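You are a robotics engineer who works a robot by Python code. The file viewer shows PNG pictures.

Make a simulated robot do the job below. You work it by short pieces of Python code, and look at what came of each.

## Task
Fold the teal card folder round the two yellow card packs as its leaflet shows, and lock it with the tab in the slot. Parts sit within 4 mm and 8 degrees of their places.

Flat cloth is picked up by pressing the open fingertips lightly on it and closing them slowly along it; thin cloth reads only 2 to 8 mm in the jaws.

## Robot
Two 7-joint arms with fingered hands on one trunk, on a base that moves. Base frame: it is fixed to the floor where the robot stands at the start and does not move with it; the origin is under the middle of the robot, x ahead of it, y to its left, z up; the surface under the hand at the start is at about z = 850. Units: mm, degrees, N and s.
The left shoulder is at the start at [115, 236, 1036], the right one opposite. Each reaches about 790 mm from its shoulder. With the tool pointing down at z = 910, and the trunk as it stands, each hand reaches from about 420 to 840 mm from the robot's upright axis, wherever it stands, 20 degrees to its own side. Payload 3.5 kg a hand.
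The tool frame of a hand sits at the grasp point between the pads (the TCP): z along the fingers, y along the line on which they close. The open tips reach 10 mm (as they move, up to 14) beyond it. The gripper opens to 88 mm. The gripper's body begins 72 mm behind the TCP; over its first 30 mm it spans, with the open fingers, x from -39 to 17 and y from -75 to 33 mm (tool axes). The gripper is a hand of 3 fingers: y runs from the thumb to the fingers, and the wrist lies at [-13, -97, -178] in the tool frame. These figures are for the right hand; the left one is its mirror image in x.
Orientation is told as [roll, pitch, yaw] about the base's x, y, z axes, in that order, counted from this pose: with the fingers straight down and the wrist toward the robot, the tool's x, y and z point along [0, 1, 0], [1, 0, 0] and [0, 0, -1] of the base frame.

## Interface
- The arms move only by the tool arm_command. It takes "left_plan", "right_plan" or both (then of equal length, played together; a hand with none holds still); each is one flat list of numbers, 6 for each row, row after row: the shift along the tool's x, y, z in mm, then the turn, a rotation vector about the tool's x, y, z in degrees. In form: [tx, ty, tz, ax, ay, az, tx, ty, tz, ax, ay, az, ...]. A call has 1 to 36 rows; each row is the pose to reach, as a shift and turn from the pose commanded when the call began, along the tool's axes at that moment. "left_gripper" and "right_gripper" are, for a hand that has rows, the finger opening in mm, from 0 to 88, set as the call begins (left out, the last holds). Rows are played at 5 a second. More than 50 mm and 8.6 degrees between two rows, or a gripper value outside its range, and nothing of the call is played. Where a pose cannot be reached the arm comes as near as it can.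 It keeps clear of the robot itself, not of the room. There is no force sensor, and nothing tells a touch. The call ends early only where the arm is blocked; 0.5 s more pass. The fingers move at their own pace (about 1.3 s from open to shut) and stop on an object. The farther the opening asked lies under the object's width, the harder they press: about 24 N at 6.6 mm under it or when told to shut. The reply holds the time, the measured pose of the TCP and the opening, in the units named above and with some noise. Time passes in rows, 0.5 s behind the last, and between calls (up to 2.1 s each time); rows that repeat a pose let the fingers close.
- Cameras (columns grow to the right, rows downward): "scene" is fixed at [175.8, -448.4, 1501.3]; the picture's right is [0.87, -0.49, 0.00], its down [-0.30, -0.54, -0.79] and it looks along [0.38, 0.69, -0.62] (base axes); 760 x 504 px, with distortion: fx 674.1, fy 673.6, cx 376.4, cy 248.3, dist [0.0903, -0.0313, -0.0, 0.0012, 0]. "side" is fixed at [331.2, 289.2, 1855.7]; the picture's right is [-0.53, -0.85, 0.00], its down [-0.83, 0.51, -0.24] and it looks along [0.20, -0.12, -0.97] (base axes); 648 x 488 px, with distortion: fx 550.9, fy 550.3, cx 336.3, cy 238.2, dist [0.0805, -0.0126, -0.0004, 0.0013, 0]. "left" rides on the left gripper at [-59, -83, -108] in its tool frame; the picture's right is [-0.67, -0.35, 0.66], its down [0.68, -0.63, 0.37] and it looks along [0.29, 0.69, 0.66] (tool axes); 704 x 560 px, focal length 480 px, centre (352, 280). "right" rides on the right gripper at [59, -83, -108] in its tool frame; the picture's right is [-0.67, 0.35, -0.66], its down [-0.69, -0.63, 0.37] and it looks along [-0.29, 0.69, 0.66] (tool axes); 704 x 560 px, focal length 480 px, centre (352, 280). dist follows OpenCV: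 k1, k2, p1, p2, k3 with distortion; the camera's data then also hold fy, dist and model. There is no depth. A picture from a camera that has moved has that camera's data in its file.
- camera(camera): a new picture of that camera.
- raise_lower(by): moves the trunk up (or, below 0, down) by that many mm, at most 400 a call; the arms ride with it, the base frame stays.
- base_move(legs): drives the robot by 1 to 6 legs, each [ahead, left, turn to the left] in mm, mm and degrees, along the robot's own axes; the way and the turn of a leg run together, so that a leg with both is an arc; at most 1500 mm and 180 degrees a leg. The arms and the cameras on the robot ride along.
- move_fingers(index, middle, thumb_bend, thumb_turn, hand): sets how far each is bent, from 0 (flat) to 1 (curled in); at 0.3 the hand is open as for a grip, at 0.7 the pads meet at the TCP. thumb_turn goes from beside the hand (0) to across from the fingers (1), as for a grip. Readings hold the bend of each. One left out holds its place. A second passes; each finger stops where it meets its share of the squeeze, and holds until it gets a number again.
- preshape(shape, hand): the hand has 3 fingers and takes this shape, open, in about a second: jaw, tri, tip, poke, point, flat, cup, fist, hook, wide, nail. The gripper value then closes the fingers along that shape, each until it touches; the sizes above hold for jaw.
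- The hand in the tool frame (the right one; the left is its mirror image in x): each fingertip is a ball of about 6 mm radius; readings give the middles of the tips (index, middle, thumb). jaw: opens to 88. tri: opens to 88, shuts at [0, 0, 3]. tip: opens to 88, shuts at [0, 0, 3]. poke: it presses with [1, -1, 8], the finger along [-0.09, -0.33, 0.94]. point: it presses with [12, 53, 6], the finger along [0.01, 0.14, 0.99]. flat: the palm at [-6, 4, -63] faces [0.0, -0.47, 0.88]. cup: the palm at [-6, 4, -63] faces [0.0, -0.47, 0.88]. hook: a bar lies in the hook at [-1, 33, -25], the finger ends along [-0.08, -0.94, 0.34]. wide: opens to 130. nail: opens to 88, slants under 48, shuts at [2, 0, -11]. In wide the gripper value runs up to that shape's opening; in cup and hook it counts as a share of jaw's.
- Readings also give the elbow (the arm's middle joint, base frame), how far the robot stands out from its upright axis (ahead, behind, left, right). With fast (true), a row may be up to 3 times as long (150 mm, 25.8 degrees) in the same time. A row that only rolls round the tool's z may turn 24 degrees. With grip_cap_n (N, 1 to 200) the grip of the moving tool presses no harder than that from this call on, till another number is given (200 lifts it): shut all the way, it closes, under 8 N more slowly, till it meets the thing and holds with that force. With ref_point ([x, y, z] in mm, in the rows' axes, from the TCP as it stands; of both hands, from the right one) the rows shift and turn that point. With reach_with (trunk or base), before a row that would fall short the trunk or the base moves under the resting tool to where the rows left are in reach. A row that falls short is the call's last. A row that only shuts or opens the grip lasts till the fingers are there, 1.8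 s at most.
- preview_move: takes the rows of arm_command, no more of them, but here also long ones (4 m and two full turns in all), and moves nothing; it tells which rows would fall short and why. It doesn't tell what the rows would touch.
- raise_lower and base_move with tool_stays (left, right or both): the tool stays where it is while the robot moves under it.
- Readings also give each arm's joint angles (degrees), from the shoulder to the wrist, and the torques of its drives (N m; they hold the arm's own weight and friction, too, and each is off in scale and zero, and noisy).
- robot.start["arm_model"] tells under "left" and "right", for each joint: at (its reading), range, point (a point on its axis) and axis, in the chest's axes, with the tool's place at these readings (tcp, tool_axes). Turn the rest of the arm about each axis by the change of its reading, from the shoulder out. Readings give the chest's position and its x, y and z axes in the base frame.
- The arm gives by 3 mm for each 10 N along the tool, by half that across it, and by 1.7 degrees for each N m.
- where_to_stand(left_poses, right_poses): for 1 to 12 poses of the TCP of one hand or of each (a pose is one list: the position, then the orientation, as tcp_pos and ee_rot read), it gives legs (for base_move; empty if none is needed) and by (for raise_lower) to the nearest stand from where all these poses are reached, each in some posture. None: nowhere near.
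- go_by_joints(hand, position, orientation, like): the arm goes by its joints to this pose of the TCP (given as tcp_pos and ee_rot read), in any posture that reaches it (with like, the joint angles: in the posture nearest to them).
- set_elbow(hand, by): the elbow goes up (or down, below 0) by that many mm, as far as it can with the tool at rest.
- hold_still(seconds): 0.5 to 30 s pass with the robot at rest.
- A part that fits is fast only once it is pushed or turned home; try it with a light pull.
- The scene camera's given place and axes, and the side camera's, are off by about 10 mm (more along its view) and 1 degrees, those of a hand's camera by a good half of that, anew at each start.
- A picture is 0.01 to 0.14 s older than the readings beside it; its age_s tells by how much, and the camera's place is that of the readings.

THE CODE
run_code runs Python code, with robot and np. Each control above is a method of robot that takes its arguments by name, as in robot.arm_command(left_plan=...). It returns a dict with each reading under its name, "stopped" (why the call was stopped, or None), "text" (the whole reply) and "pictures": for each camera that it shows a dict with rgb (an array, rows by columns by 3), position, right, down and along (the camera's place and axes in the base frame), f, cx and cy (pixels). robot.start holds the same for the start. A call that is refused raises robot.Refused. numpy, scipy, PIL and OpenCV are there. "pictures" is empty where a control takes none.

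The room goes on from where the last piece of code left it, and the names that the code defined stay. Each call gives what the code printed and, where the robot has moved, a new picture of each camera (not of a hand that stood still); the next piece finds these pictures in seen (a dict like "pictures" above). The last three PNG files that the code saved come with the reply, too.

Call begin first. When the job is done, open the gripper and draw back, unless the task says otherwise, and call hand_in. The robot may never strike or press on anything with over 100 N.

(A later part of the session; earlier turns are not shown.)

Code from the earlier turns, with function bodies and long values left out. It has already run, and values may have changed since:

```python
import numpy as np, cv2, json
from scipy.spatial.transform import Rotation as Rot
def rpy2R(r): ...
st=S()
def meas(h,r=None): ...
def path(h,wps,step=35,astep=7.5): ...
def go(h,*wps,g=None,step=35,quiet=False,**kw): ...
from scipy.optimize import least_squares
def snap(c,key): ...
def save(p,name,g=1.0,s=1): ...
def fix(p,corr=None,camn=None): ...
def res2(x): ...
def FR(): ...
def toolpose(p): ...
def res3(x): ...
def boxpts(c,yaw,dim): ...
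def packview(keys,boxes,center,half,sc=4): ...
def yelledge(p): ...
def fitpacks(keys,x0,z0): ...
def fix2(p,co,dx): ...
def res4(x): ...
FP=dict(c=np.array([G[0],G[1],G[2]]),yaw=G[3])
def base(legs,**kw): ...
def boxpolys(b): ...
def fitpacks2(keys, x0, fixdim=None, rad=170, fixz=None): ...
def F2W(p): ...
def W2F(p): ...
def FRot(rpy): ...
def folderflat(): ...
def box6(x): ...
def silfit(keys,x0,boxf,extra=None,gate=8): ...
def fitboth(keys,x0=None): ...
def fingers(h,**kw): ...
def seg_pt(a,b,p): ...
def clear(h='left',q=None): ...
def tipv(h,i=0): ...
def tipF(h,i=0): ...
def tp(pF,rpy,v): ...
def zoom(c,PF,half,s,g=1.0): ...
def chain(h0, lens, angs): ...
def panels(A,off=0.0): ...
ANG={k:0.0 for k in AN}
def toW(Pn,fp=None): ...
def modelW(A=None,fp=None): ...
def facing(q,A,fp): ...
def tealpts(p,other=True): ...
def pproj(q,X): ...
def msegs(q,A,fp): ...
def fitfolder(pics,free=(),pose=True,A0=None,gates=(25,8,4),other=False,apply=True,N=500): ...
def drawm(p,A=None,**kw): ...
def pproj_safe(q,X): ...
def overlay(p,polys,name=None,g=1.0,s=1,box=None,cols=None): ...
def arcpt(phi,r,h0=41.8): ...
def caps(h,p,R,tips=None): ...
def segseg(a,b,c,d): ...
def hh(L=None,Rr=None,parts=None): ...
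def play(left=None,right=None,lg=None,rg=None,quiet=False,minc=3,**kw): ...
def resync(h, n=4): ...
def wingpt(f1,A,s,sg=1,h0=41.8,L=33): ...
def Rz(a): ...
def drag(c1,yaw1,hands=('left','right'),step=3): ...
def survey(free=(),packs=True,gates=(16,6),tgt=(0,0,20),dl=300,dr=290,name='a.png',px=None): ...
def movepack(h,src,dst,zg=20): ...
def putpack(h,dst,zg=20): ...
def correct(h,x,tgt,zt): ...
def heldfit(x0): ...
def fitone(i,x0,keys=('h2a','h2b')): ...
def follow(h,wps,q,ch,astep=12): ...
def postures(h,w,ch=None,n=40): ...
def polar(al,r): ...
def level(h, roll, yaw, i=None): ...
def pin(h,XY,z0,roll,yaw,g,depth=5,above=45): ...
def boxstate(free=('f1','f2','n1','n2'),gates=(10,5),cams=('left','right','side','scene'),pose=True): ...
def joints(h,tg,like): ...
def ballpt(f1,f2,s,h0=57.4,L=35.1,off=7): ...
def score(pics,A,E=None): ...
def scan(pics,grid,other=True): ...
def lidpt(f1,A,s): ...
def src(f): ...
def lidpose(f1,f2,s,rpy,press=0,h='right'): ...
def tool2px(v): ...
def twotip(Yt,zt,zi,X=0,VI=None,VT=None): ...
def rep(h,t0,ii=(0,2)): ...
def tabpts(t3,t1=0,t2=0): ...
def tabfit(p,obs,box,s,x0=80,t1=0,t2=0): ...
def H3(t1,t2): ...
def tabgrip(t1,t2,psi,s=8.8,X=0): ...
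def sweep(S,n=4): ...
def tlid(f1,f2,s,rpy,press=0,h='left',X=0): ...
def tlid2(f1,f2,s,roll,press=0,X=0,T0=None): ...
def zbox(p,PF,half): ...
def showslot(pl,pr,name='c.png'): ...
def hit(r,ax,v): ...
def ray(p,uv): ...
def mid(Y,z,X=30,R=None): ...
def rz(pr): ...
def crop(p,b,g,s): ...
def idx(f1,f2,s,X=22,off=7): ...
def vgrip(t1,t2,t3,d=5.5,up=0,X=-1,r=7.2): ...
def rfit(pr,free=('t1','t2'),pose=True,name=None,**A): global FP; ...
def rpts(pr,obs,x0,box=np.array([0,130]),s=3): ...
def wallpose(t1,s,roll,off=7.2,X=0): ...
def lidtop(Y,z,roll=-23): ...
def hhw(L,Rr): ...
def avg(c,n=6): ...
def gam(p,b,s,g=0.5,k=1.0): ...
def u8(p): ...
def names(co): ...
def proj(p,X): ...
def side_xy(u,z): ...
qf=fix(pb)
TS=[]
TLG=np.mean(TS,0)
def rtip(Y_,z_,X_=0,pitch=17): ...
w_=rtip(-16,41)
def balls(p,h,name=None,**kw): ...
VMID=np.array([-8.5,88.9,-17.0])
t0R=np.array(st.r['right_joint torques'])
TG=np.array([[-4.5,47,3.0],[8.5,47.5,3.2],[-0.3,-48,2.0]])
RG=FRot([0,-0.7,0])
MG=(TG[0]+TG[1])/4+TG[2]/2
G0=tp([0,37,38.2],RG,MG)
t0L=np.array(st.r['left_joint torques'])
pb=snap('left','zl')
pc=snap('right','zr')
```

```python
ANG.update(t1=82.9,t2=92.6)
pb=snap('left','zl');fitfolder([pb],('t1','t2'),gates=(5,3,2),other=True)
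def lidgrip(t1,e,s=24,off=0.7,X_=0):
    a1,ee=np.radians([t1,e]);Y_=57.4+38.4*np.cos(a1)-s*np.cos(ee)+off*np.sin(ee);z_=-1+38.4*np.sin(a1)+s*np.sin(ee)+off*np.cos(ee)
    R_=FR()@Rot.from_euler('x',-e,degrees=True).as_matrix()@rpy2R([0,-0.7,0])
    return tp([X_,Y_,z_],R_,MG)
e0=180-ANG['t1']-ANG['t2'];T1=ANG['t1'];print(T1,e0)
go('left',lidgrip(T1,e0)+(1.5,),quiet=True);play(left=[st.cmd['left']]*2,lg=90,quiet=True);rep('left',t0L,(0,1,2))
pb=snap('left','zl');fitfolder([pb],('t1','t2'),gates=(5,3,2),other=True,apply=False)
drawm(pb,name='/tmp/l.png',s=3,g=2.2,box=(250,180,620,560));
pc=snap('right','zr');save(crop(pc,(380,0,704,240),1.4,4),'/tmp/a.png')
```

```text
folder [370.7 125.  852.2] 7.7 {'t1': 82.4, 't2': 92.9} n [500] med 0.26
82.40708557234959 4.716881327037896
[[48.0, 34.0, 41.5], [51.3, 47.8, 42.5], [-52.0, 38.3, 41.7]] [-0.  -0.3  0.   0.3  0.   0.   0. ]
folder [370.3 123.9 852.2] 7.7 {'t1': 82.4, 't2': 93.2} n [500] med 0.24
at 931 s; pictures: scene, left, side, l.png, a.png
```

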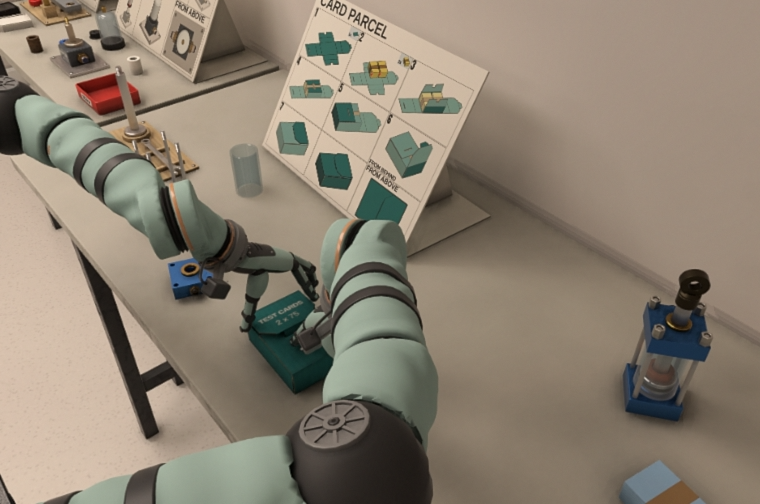

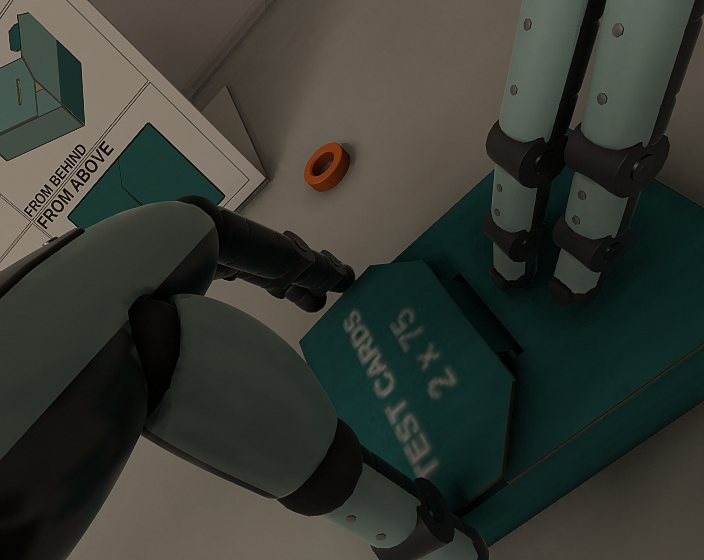

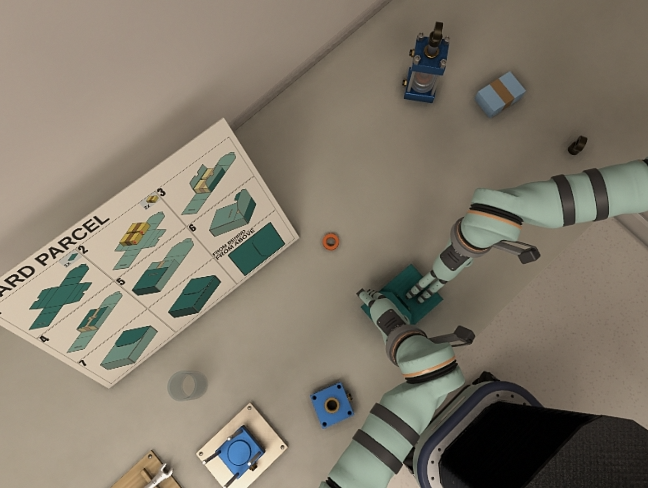

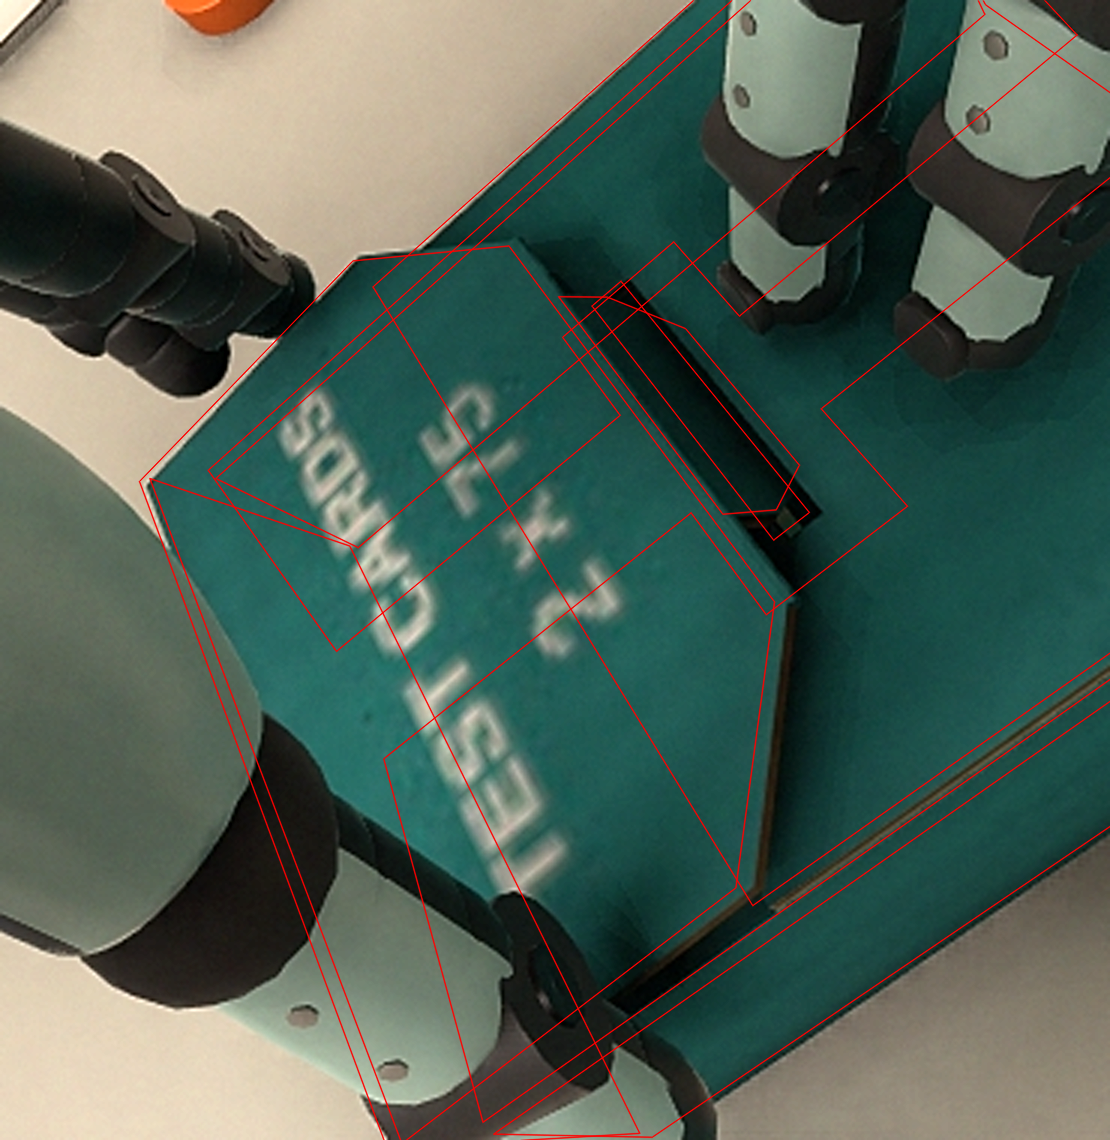

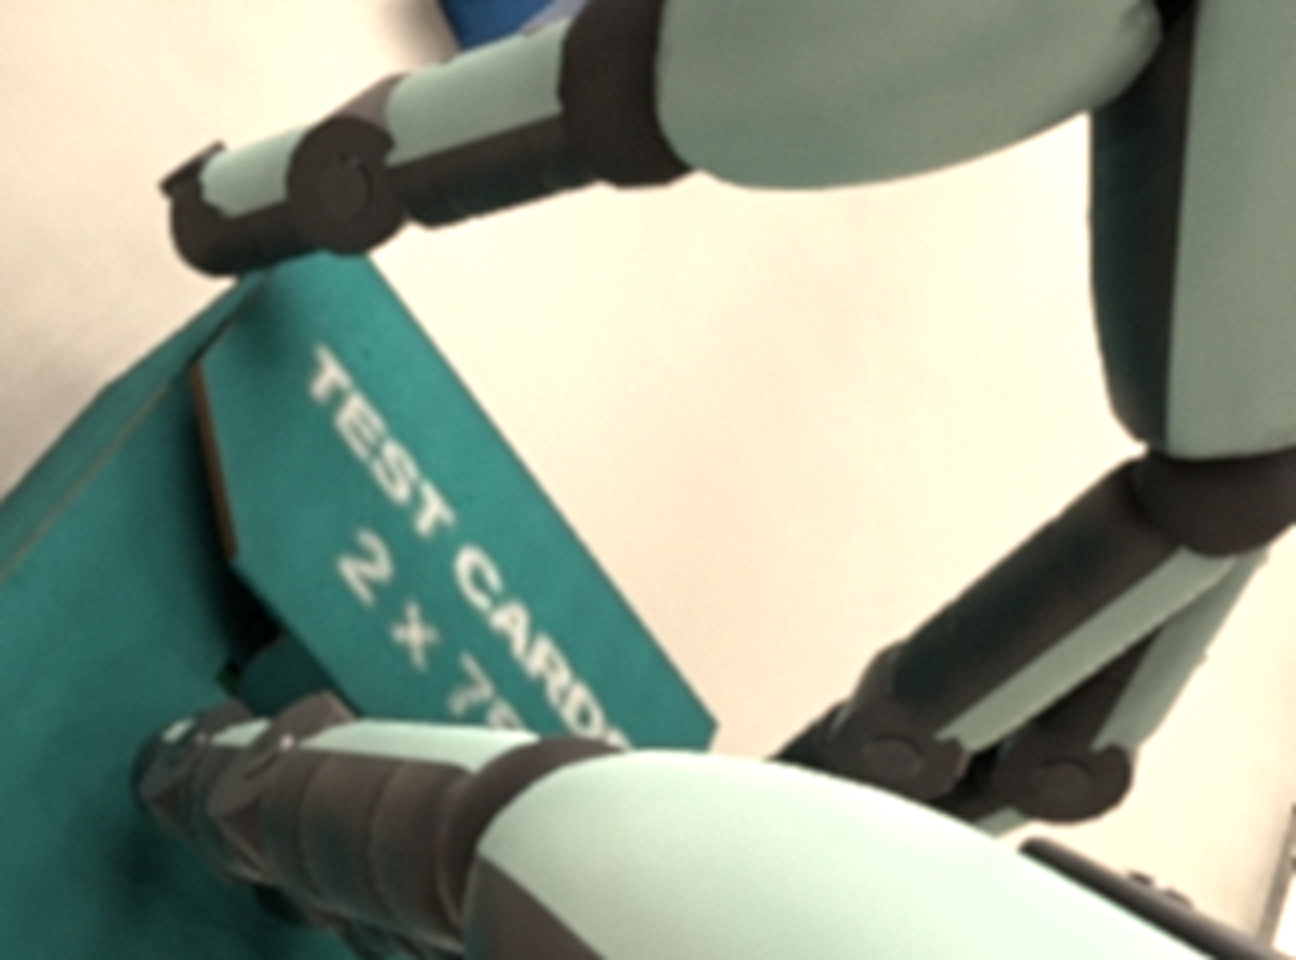

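```python
FP['c']=FP['c']+[-0.2,-0.5,0]
MG=MG+[0,0,-1.3]
go('left',lidgrip(T1,e0)+(1.0,),quiet=True)
play(left=[st.cmd['left']]*9,lg=70,grip_cap_n=8,quiet=True);rep('left',t0L,(0,1,2));print(st.r['left_finger_gap'],st.r['left_fingertips'],meas('left')[0]-st.cmd['left'][0])
pb=snap('left','zl');fitfolder([pb],('t1','t2'),gates=(5,3,2),other=True,apply=False)
drawm(pb,name='/tmp/l.png',s=3,g=2.2,box=(250,180,620,560));
pc=snap('right','zr');save(crop(pc,(380,0,704,240),1.4,4),'/tmp/a.png')
```

```text
[[43.5, 33.2, 38.4], [43.4, 47.2, 38.4], [-48.1, 38.7, 39.7]] [-1.5 -0.8 -1.   0.8  0.6  0.1 -0. ]
81.6 [[-5.0, 43.8, 4.1], [8.9, 43.7, 3.0], [0.6, -47.8, 1.1]] [-0.8  0.4  0.4]
folder [370.  124.7 852.2] 8.1 {'t1': 83.3, 't2': 94.3} n [500] med 0.21
at 934 s; pictures: scene, left, side, l.png, a.png
```

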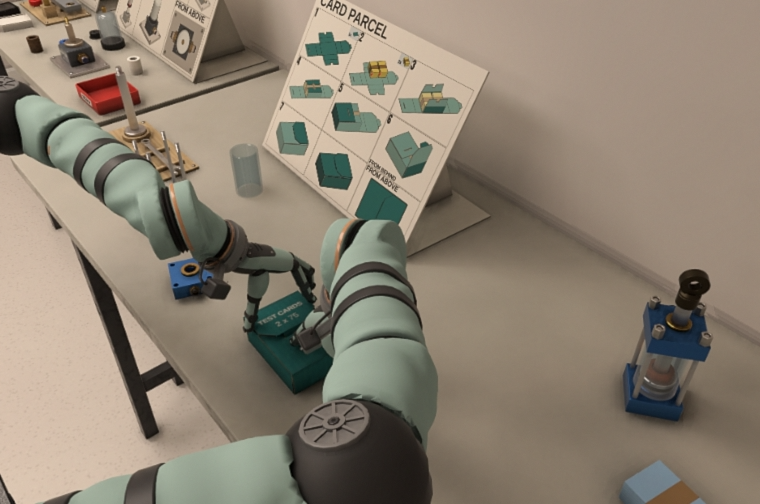

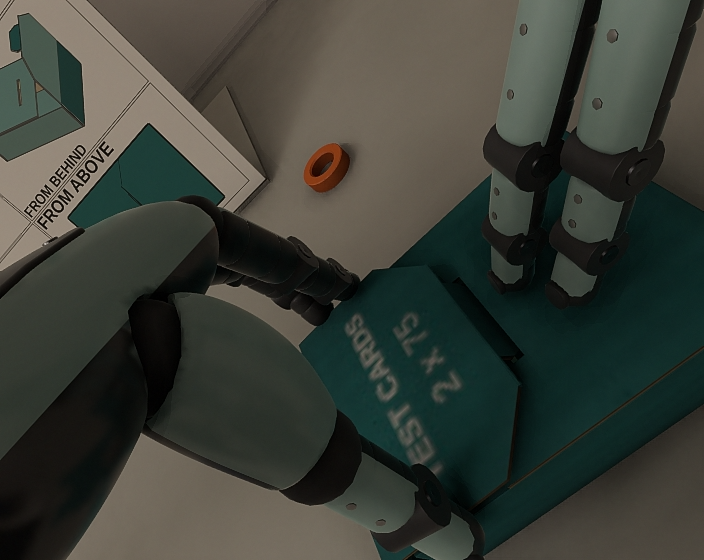

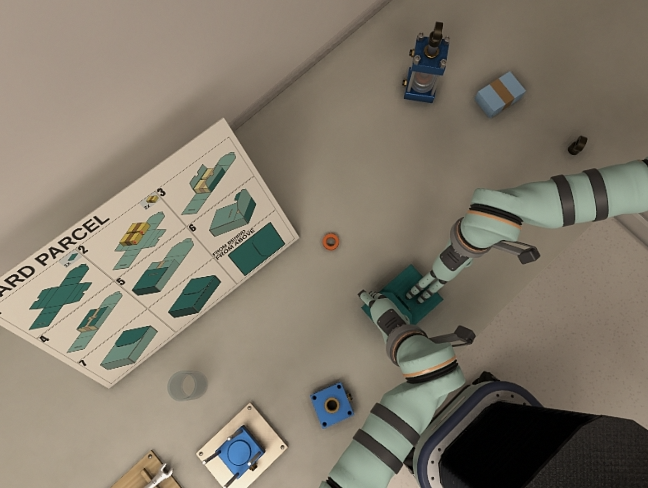

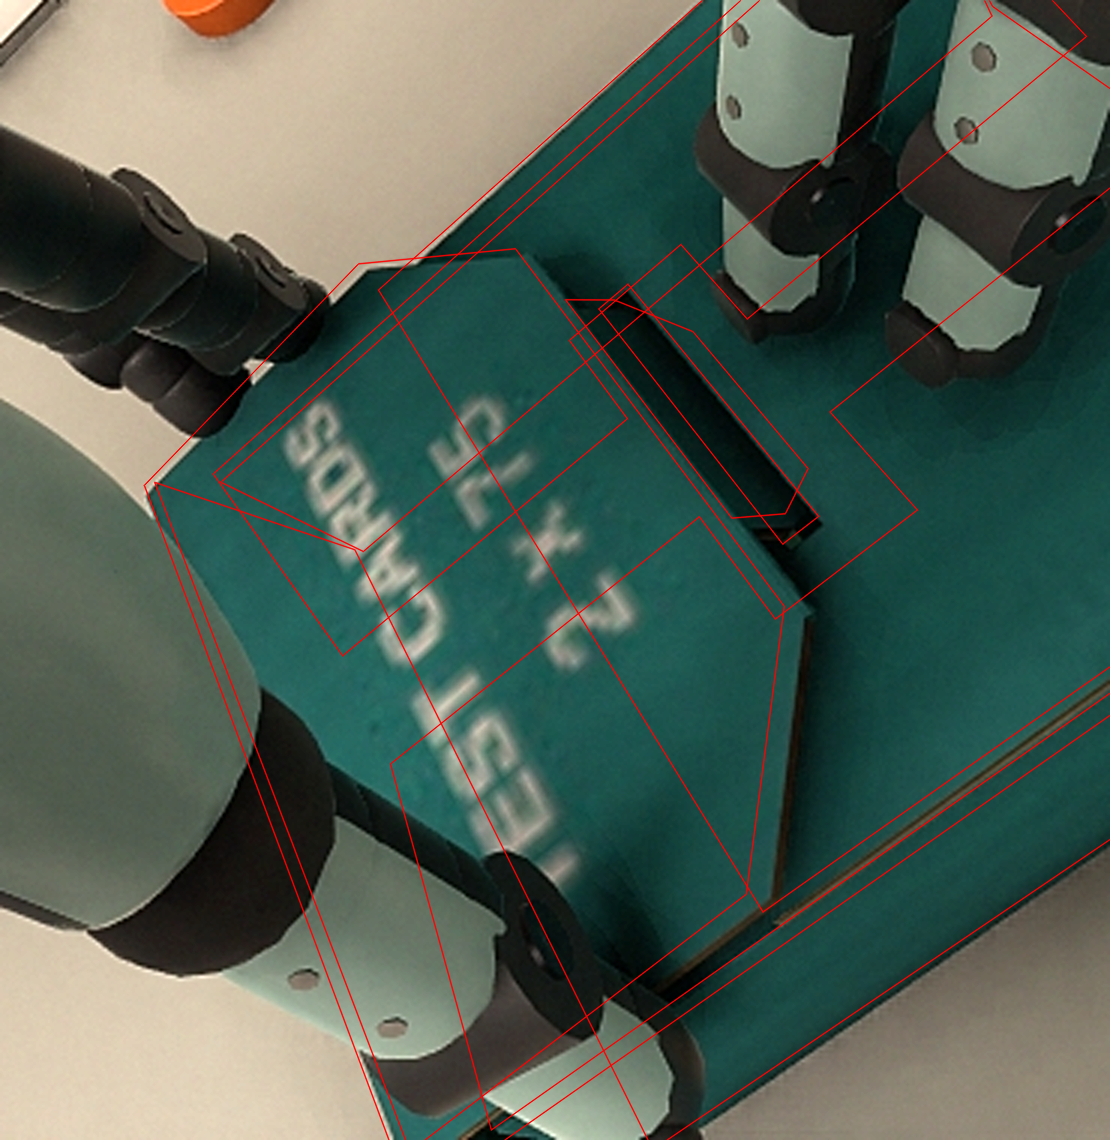

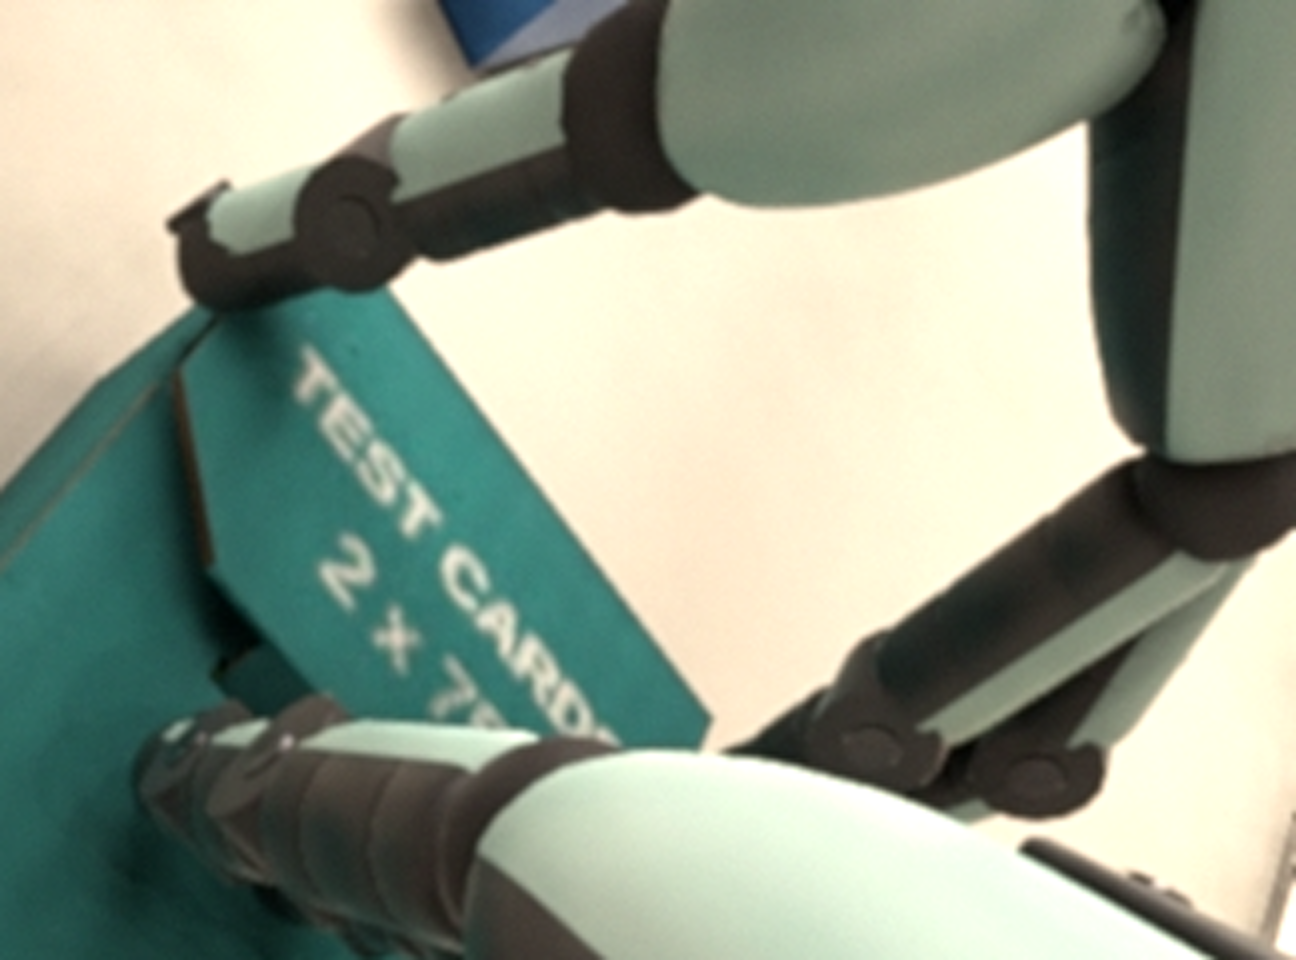

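```python
XG=1.5;DE=0.0
def lg_(t1,e): return lidgrip(t1,e,X_=XG)
def lmove(*pts,step=1.5,hold=2):
    ws=[lg_(*p_)+(step,) for p_ in pts];ps_=path('left',ws,step,astep=1.2);return play(left=ps_+[ps_[-1]]*hold,quiet=True)
def look(free=('t1','t2'),g0=None,box=(250,180,620,560),pose=True):
    global pb,pc
    if g0: ANG.update(t1=g0[0],t2=180-g0[0]-g0[1])
    pb=snap('left','zl');fitfolder([pb],free,gates=(8,4,2),other=True,pose=pose)
    print('t1 %.1f e %.1f H'%(ANG['t1'],180-ANG['t1']-ANG['t2']),H3(ANG['t1'],ANG['t2']).round(1),'gap',st.r['left_finger_gap'],'t',st.r['time_s'])
    drawm(pb,name='/tmp/l.png',s=3,g=2.2,box=box)
    pc=snap('right','zr');save(crop(pc,(380,0,704,240),1.4,4),'/tmp/a.png')
lmove((82.4,4.7),(81,8),(79.5,10.5));rep('left',t0L,(0,1,2))
look(g0=(80,8.5))
```

```text
[[43.6, 34.6, 42.2], [45.3, 48.6, 41.3], [-45.3, 39.6, 43.1]] [-2.1  1.  -1.  -0.1  0.  -0.2 -0.1]
folder [370.4 124.7 852.2] 8.1 {'t1': 80.8, 't2': 98.7} n [500] med 0.41
t1 80.8 e 0.4 H [ 6.1 37.3] gap 78.3 t 936.4
at 936 s; pictures: scene, left, side, l.png, a.png
```

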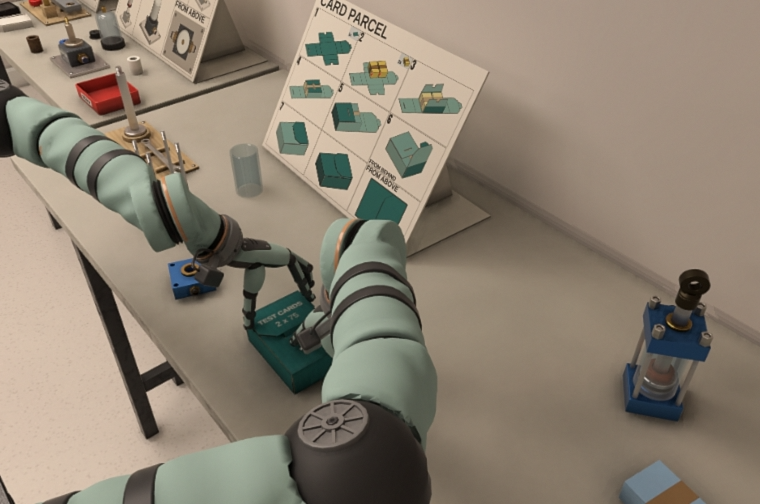

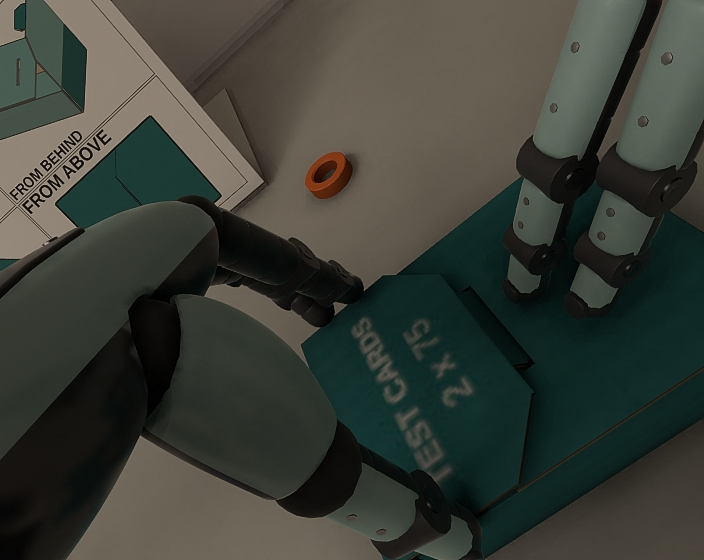

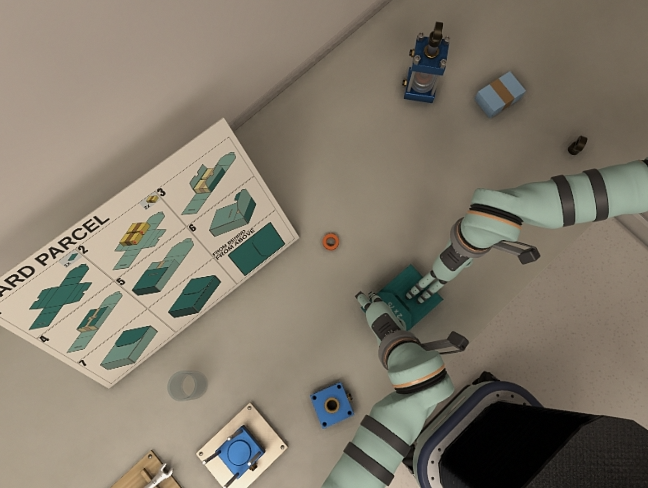

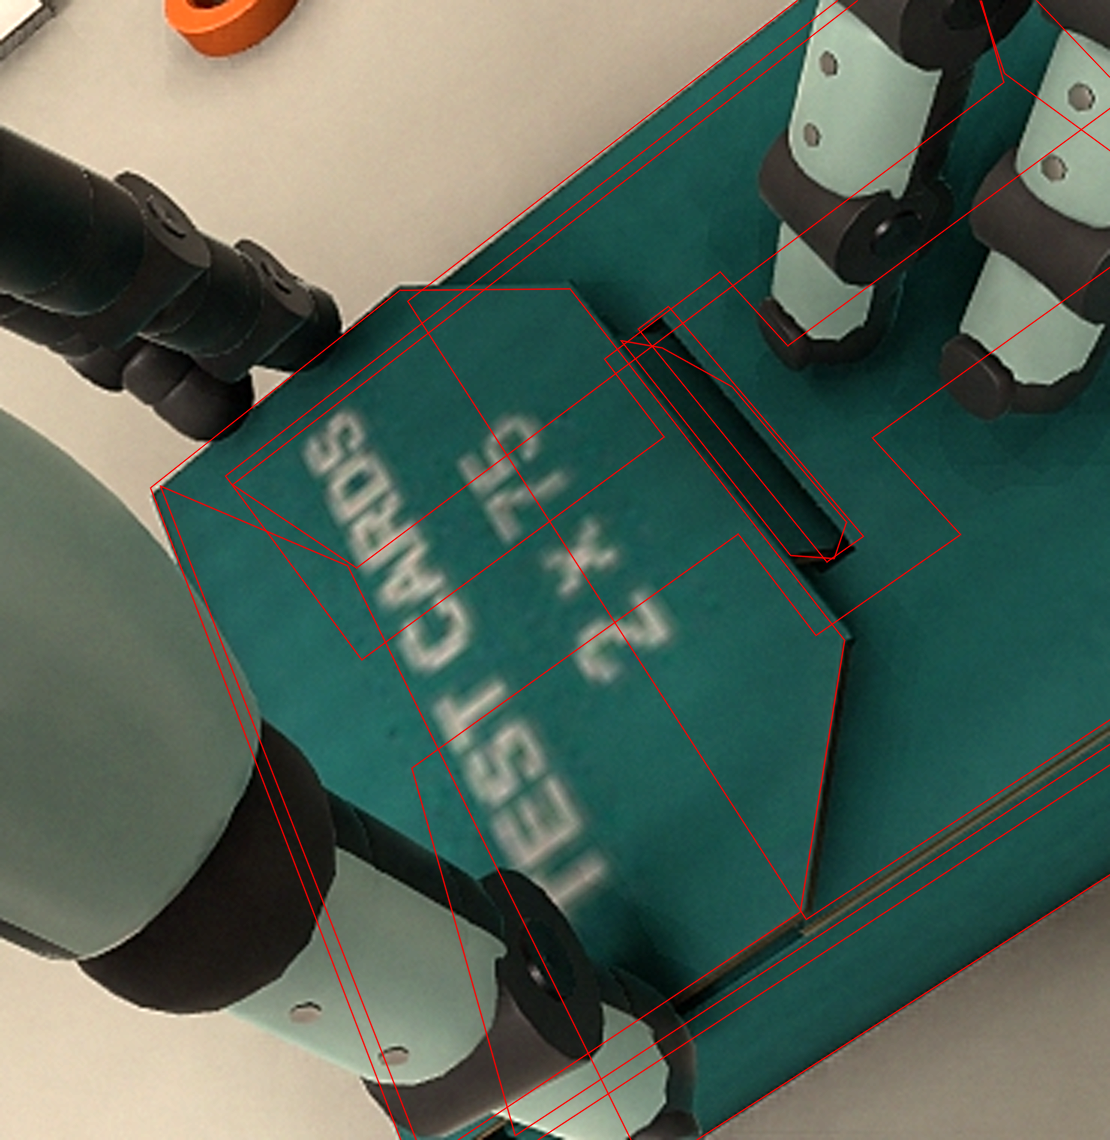

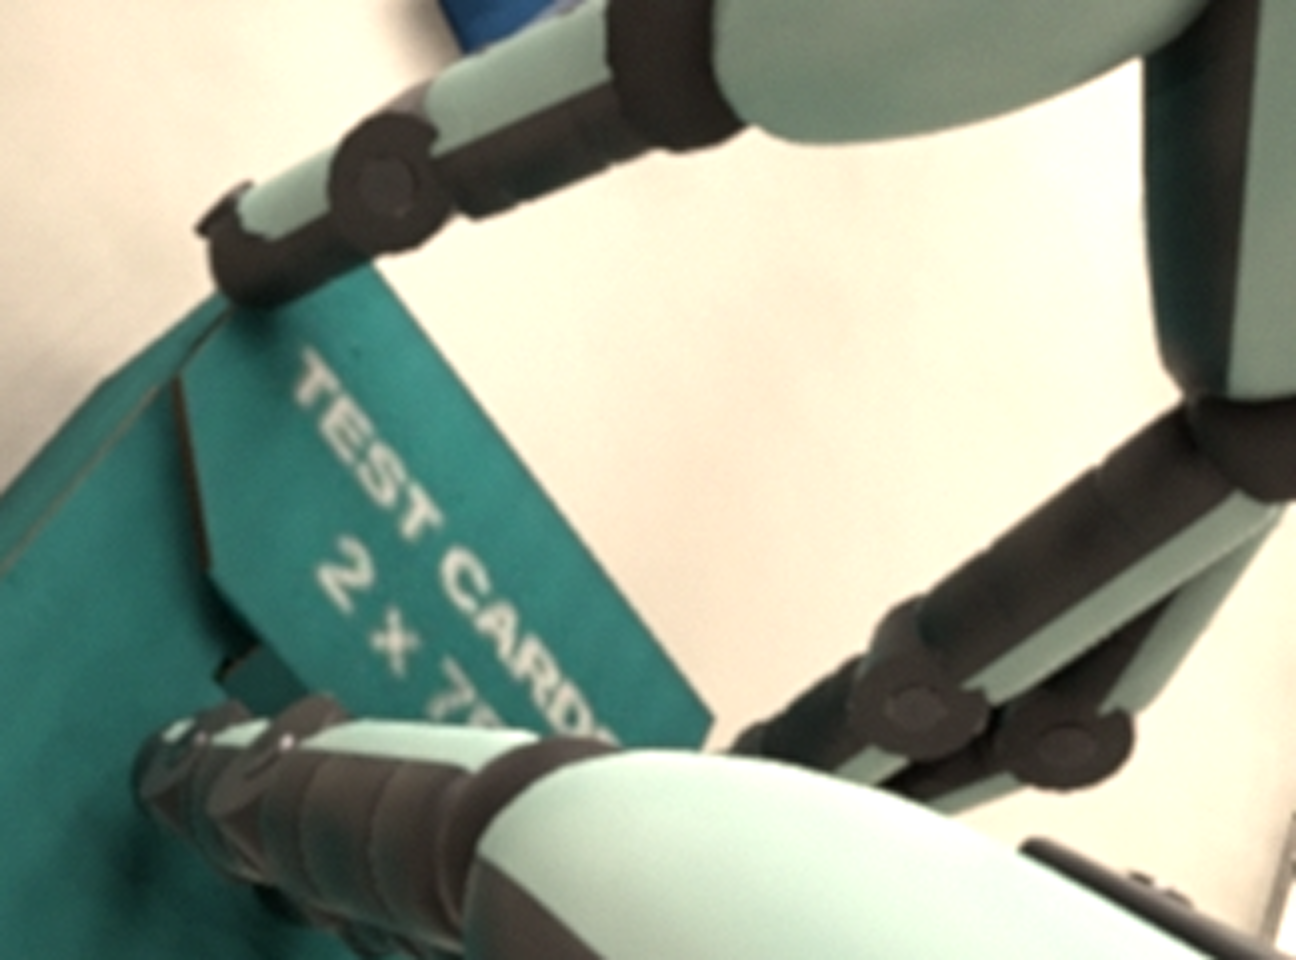

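```python
play(left=[st.cmd['left']]*5,lg=94,quiet=True)
XG=1.0
lmove((82.4,4.7),step=2)
look(g0=(82.4,3))
```

```text
folder [370.4 125.1 852.2] 8.0 {'t1': 71.8, 't2': 91.5} n [500] med 0.34
t1 71.8 e 16.7 H [14.4 51.9] gap 91.9 t 941.1
at 941 s; pictures: scene, left, side, l.png, a.png
```

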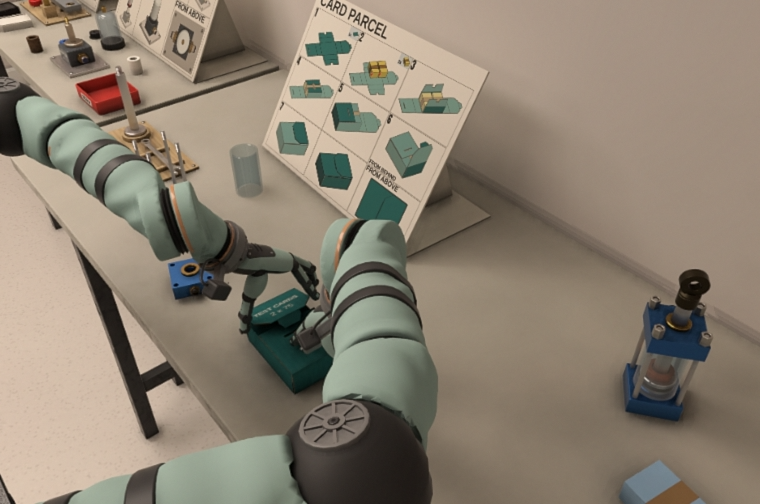

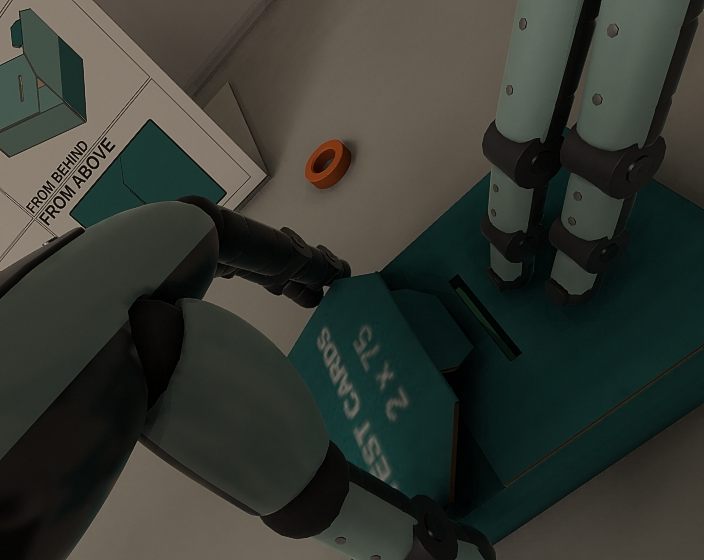

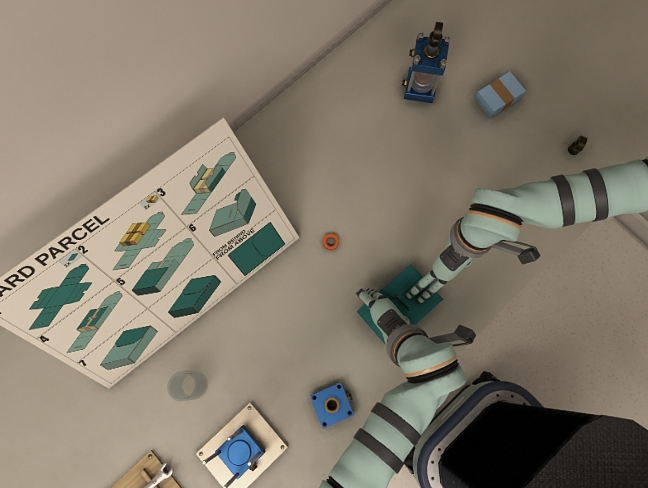

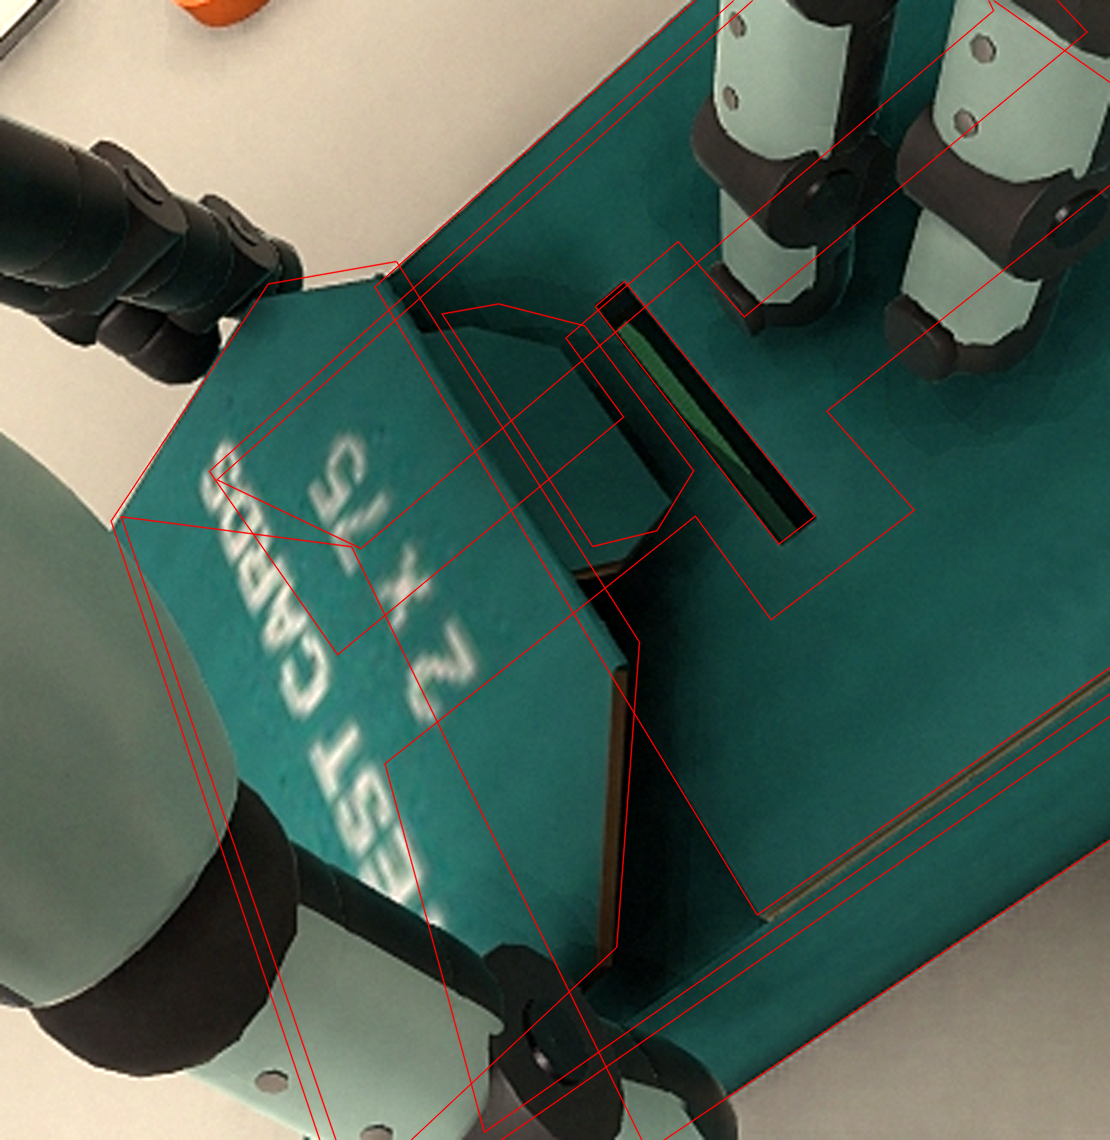

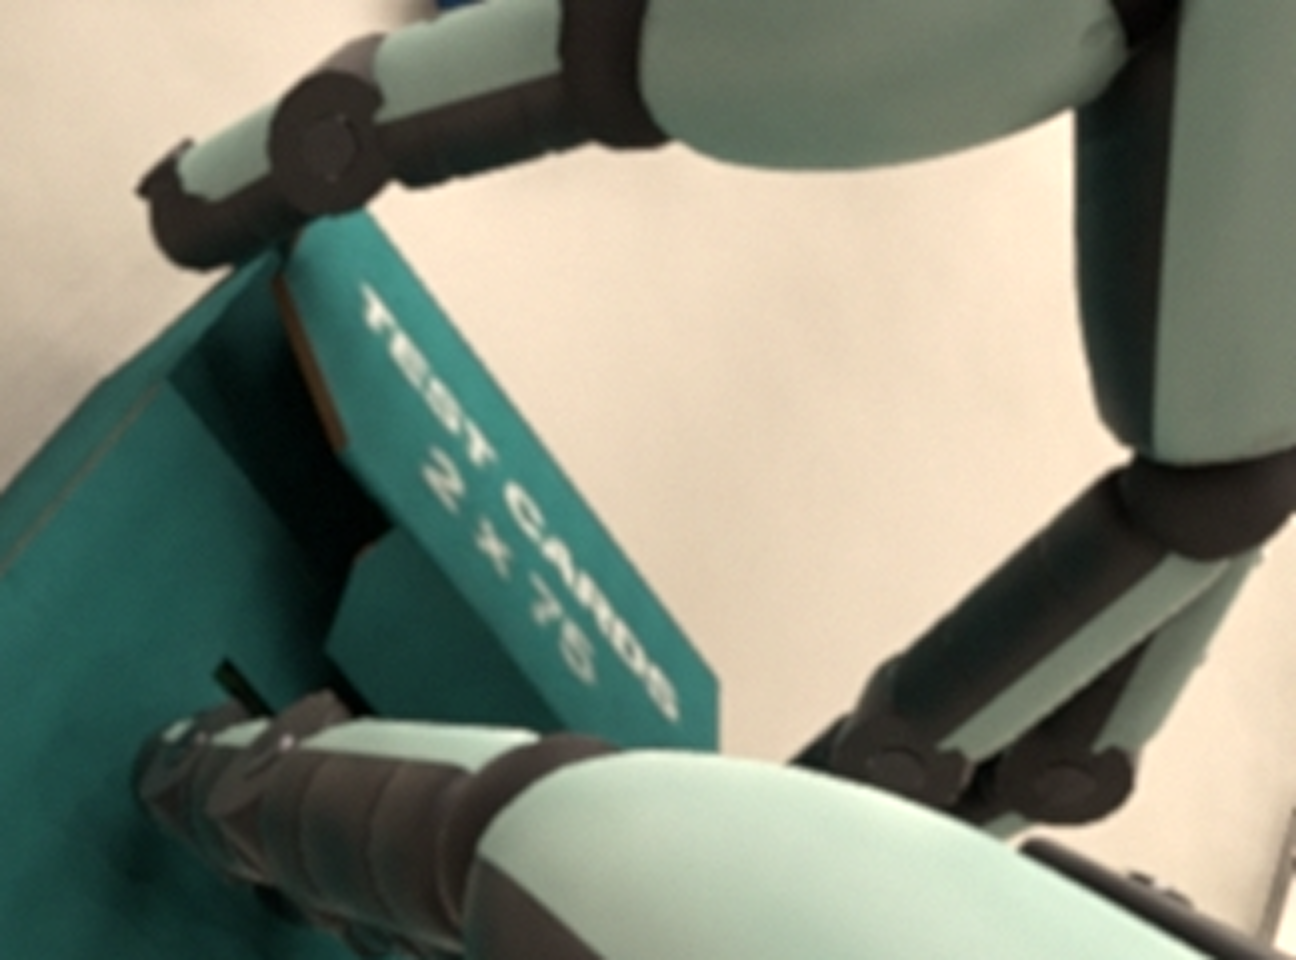

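```python
def lidpts(t1,t2,t3):
    a1,a2,a3=np.radians([t1,t1+t2,t1+t2+t3])
    d=lambda a:np.array([0,np.cos(a),np.sin(a)]);o=lambda a:np.array([0,np.sin(a),-np.cos(a)])
    r0=np.array([0,57.4,-1])+38.4*d(a1);h=r0+57.4*d(a2);X=np.array([1.,0,0])
    return dict(sn=h+o(a2)-25.2*X,sf=h+o(a2)+25.2*X,cn=h+o(a2)-16.5*d(a2)-41.9*X,cf=h+o(a2)-16.5*d(a2)+41.9*X,rf=r0+o(a2)+41.9*X,rn=r0+o(a2)-41.9*X,
      tn=h+13.5*d(a3)+o(a3)-10.6*X,tf=h+13.5*d(a3)+o(a3)+10.6*X)
def ptfit(p,obs,box,s,x0=(70,97,62),apply=True,w=1.0):
    q_=fix(p)
    def f(x):
        P=lidpts(*x[:3]);r=[]
        for k,u in obs.items(): r+=list(proj(q_,F2W(P[k]+x[3:6]))-((np.array(u)+0.5)/s-0.5+box[:2]))
        return np.r_[r,w*x[3:6]*[1,2,3],0.01*(x[:3]-x0)]
    r=least_squares(f,list(x0)+[0,0,0]);x=r.x;print('t1 %.1f t2 %.1f t3 %.1f e %.1f'%(x[0],x[1],x[2],180-x[0]-x[1]),'H',H3(*x[:2]).round(1),'off',x[3:].round(1),'res',r.fun[:2*len(obs)].round(1))
    if apply: ANG.update(t1=x[0],t2=x[1],t3=x[2])
    return x
ptfit(pb,dict(sf=(383,275),sn=(625,666),cn=(600,965),cf=(268,287),rf=(116,522),tf=(565,348),tn=(672,497)),(250,180),3)
drawm(pb,name='/tmp/l.png',s=4,g=2.8,box=(270,240,570,530));
```

```text
t1 70.0 t2 91.4 t3 72.1 e 18.6 H [16.1 53.4] off [-0.8 -0.3 -0.3] res [ 0.2 -0.9 -1.1 -3.8  1.6  0.2 -3.   2.1 -1.6  3.1  0.7  0.2  1.3  0.6]
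at 941 s; pictures: l.png
```

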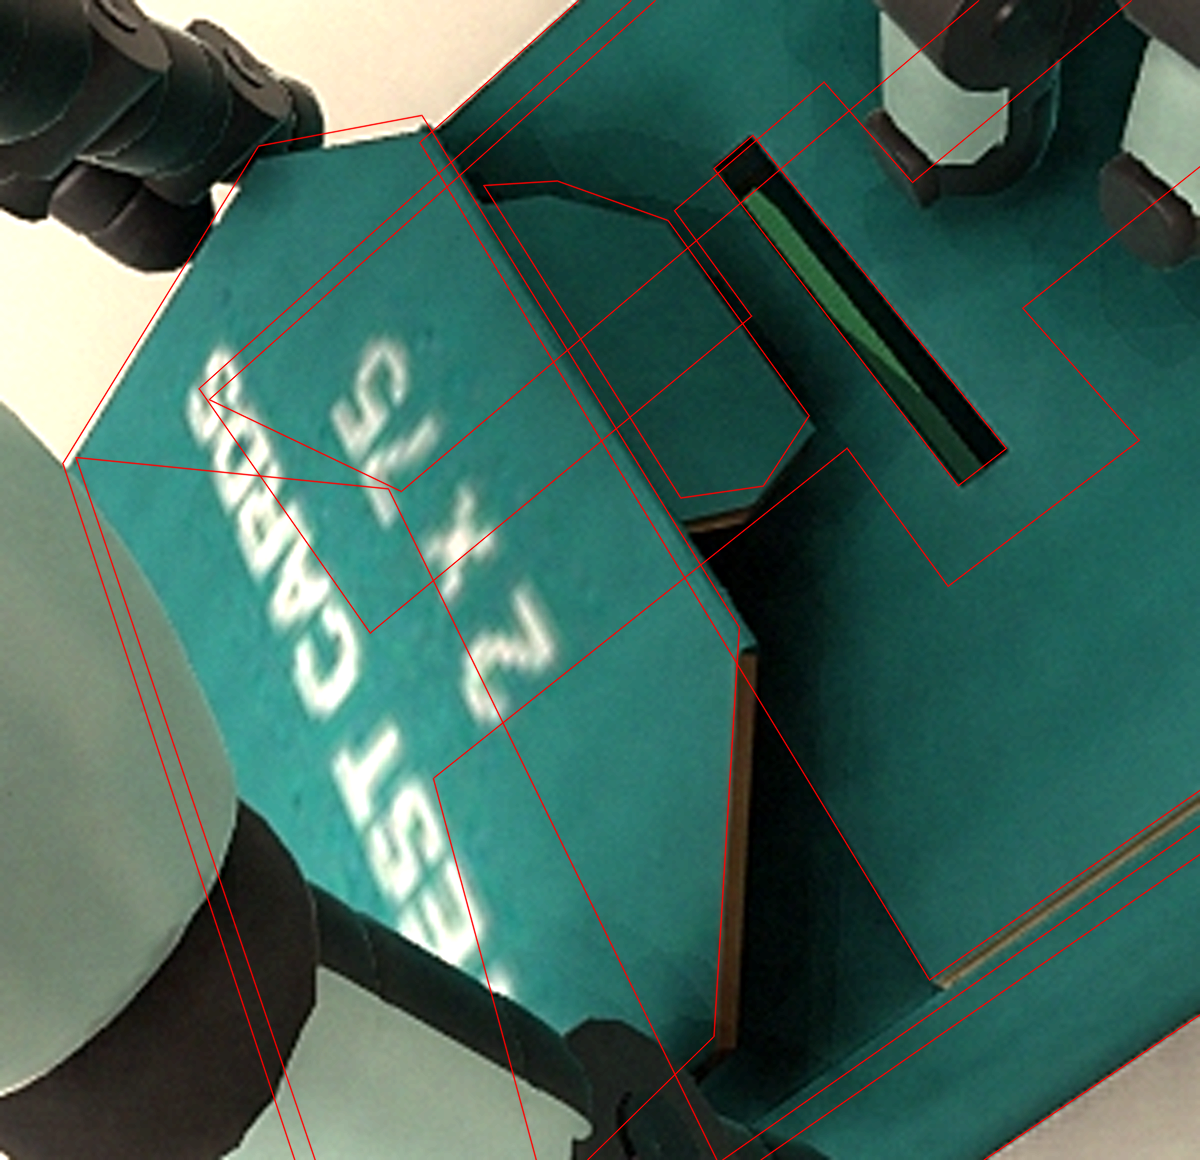

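```python
play(left=[st.cmd['left']]*4,lg=104,quiet=True)
lmove((72,12),(70,15),step=3)
look(g0=(70,16),box=(250,200,620,560))
drawm(pc,name='/tmp/a.png',s=6,g=1.6,box=(380,30,620,230));
```

```text
folder [369.  126.5 852.2] 8.3 {'t1': 68.1, 't2': 94.5} n [500] med 0.19
t1 68.1 e 17.5 H [17.  51.8] gap 98.9 t 944.8
at 945 s; pictures: scene, left, side, l.png, a.png
```

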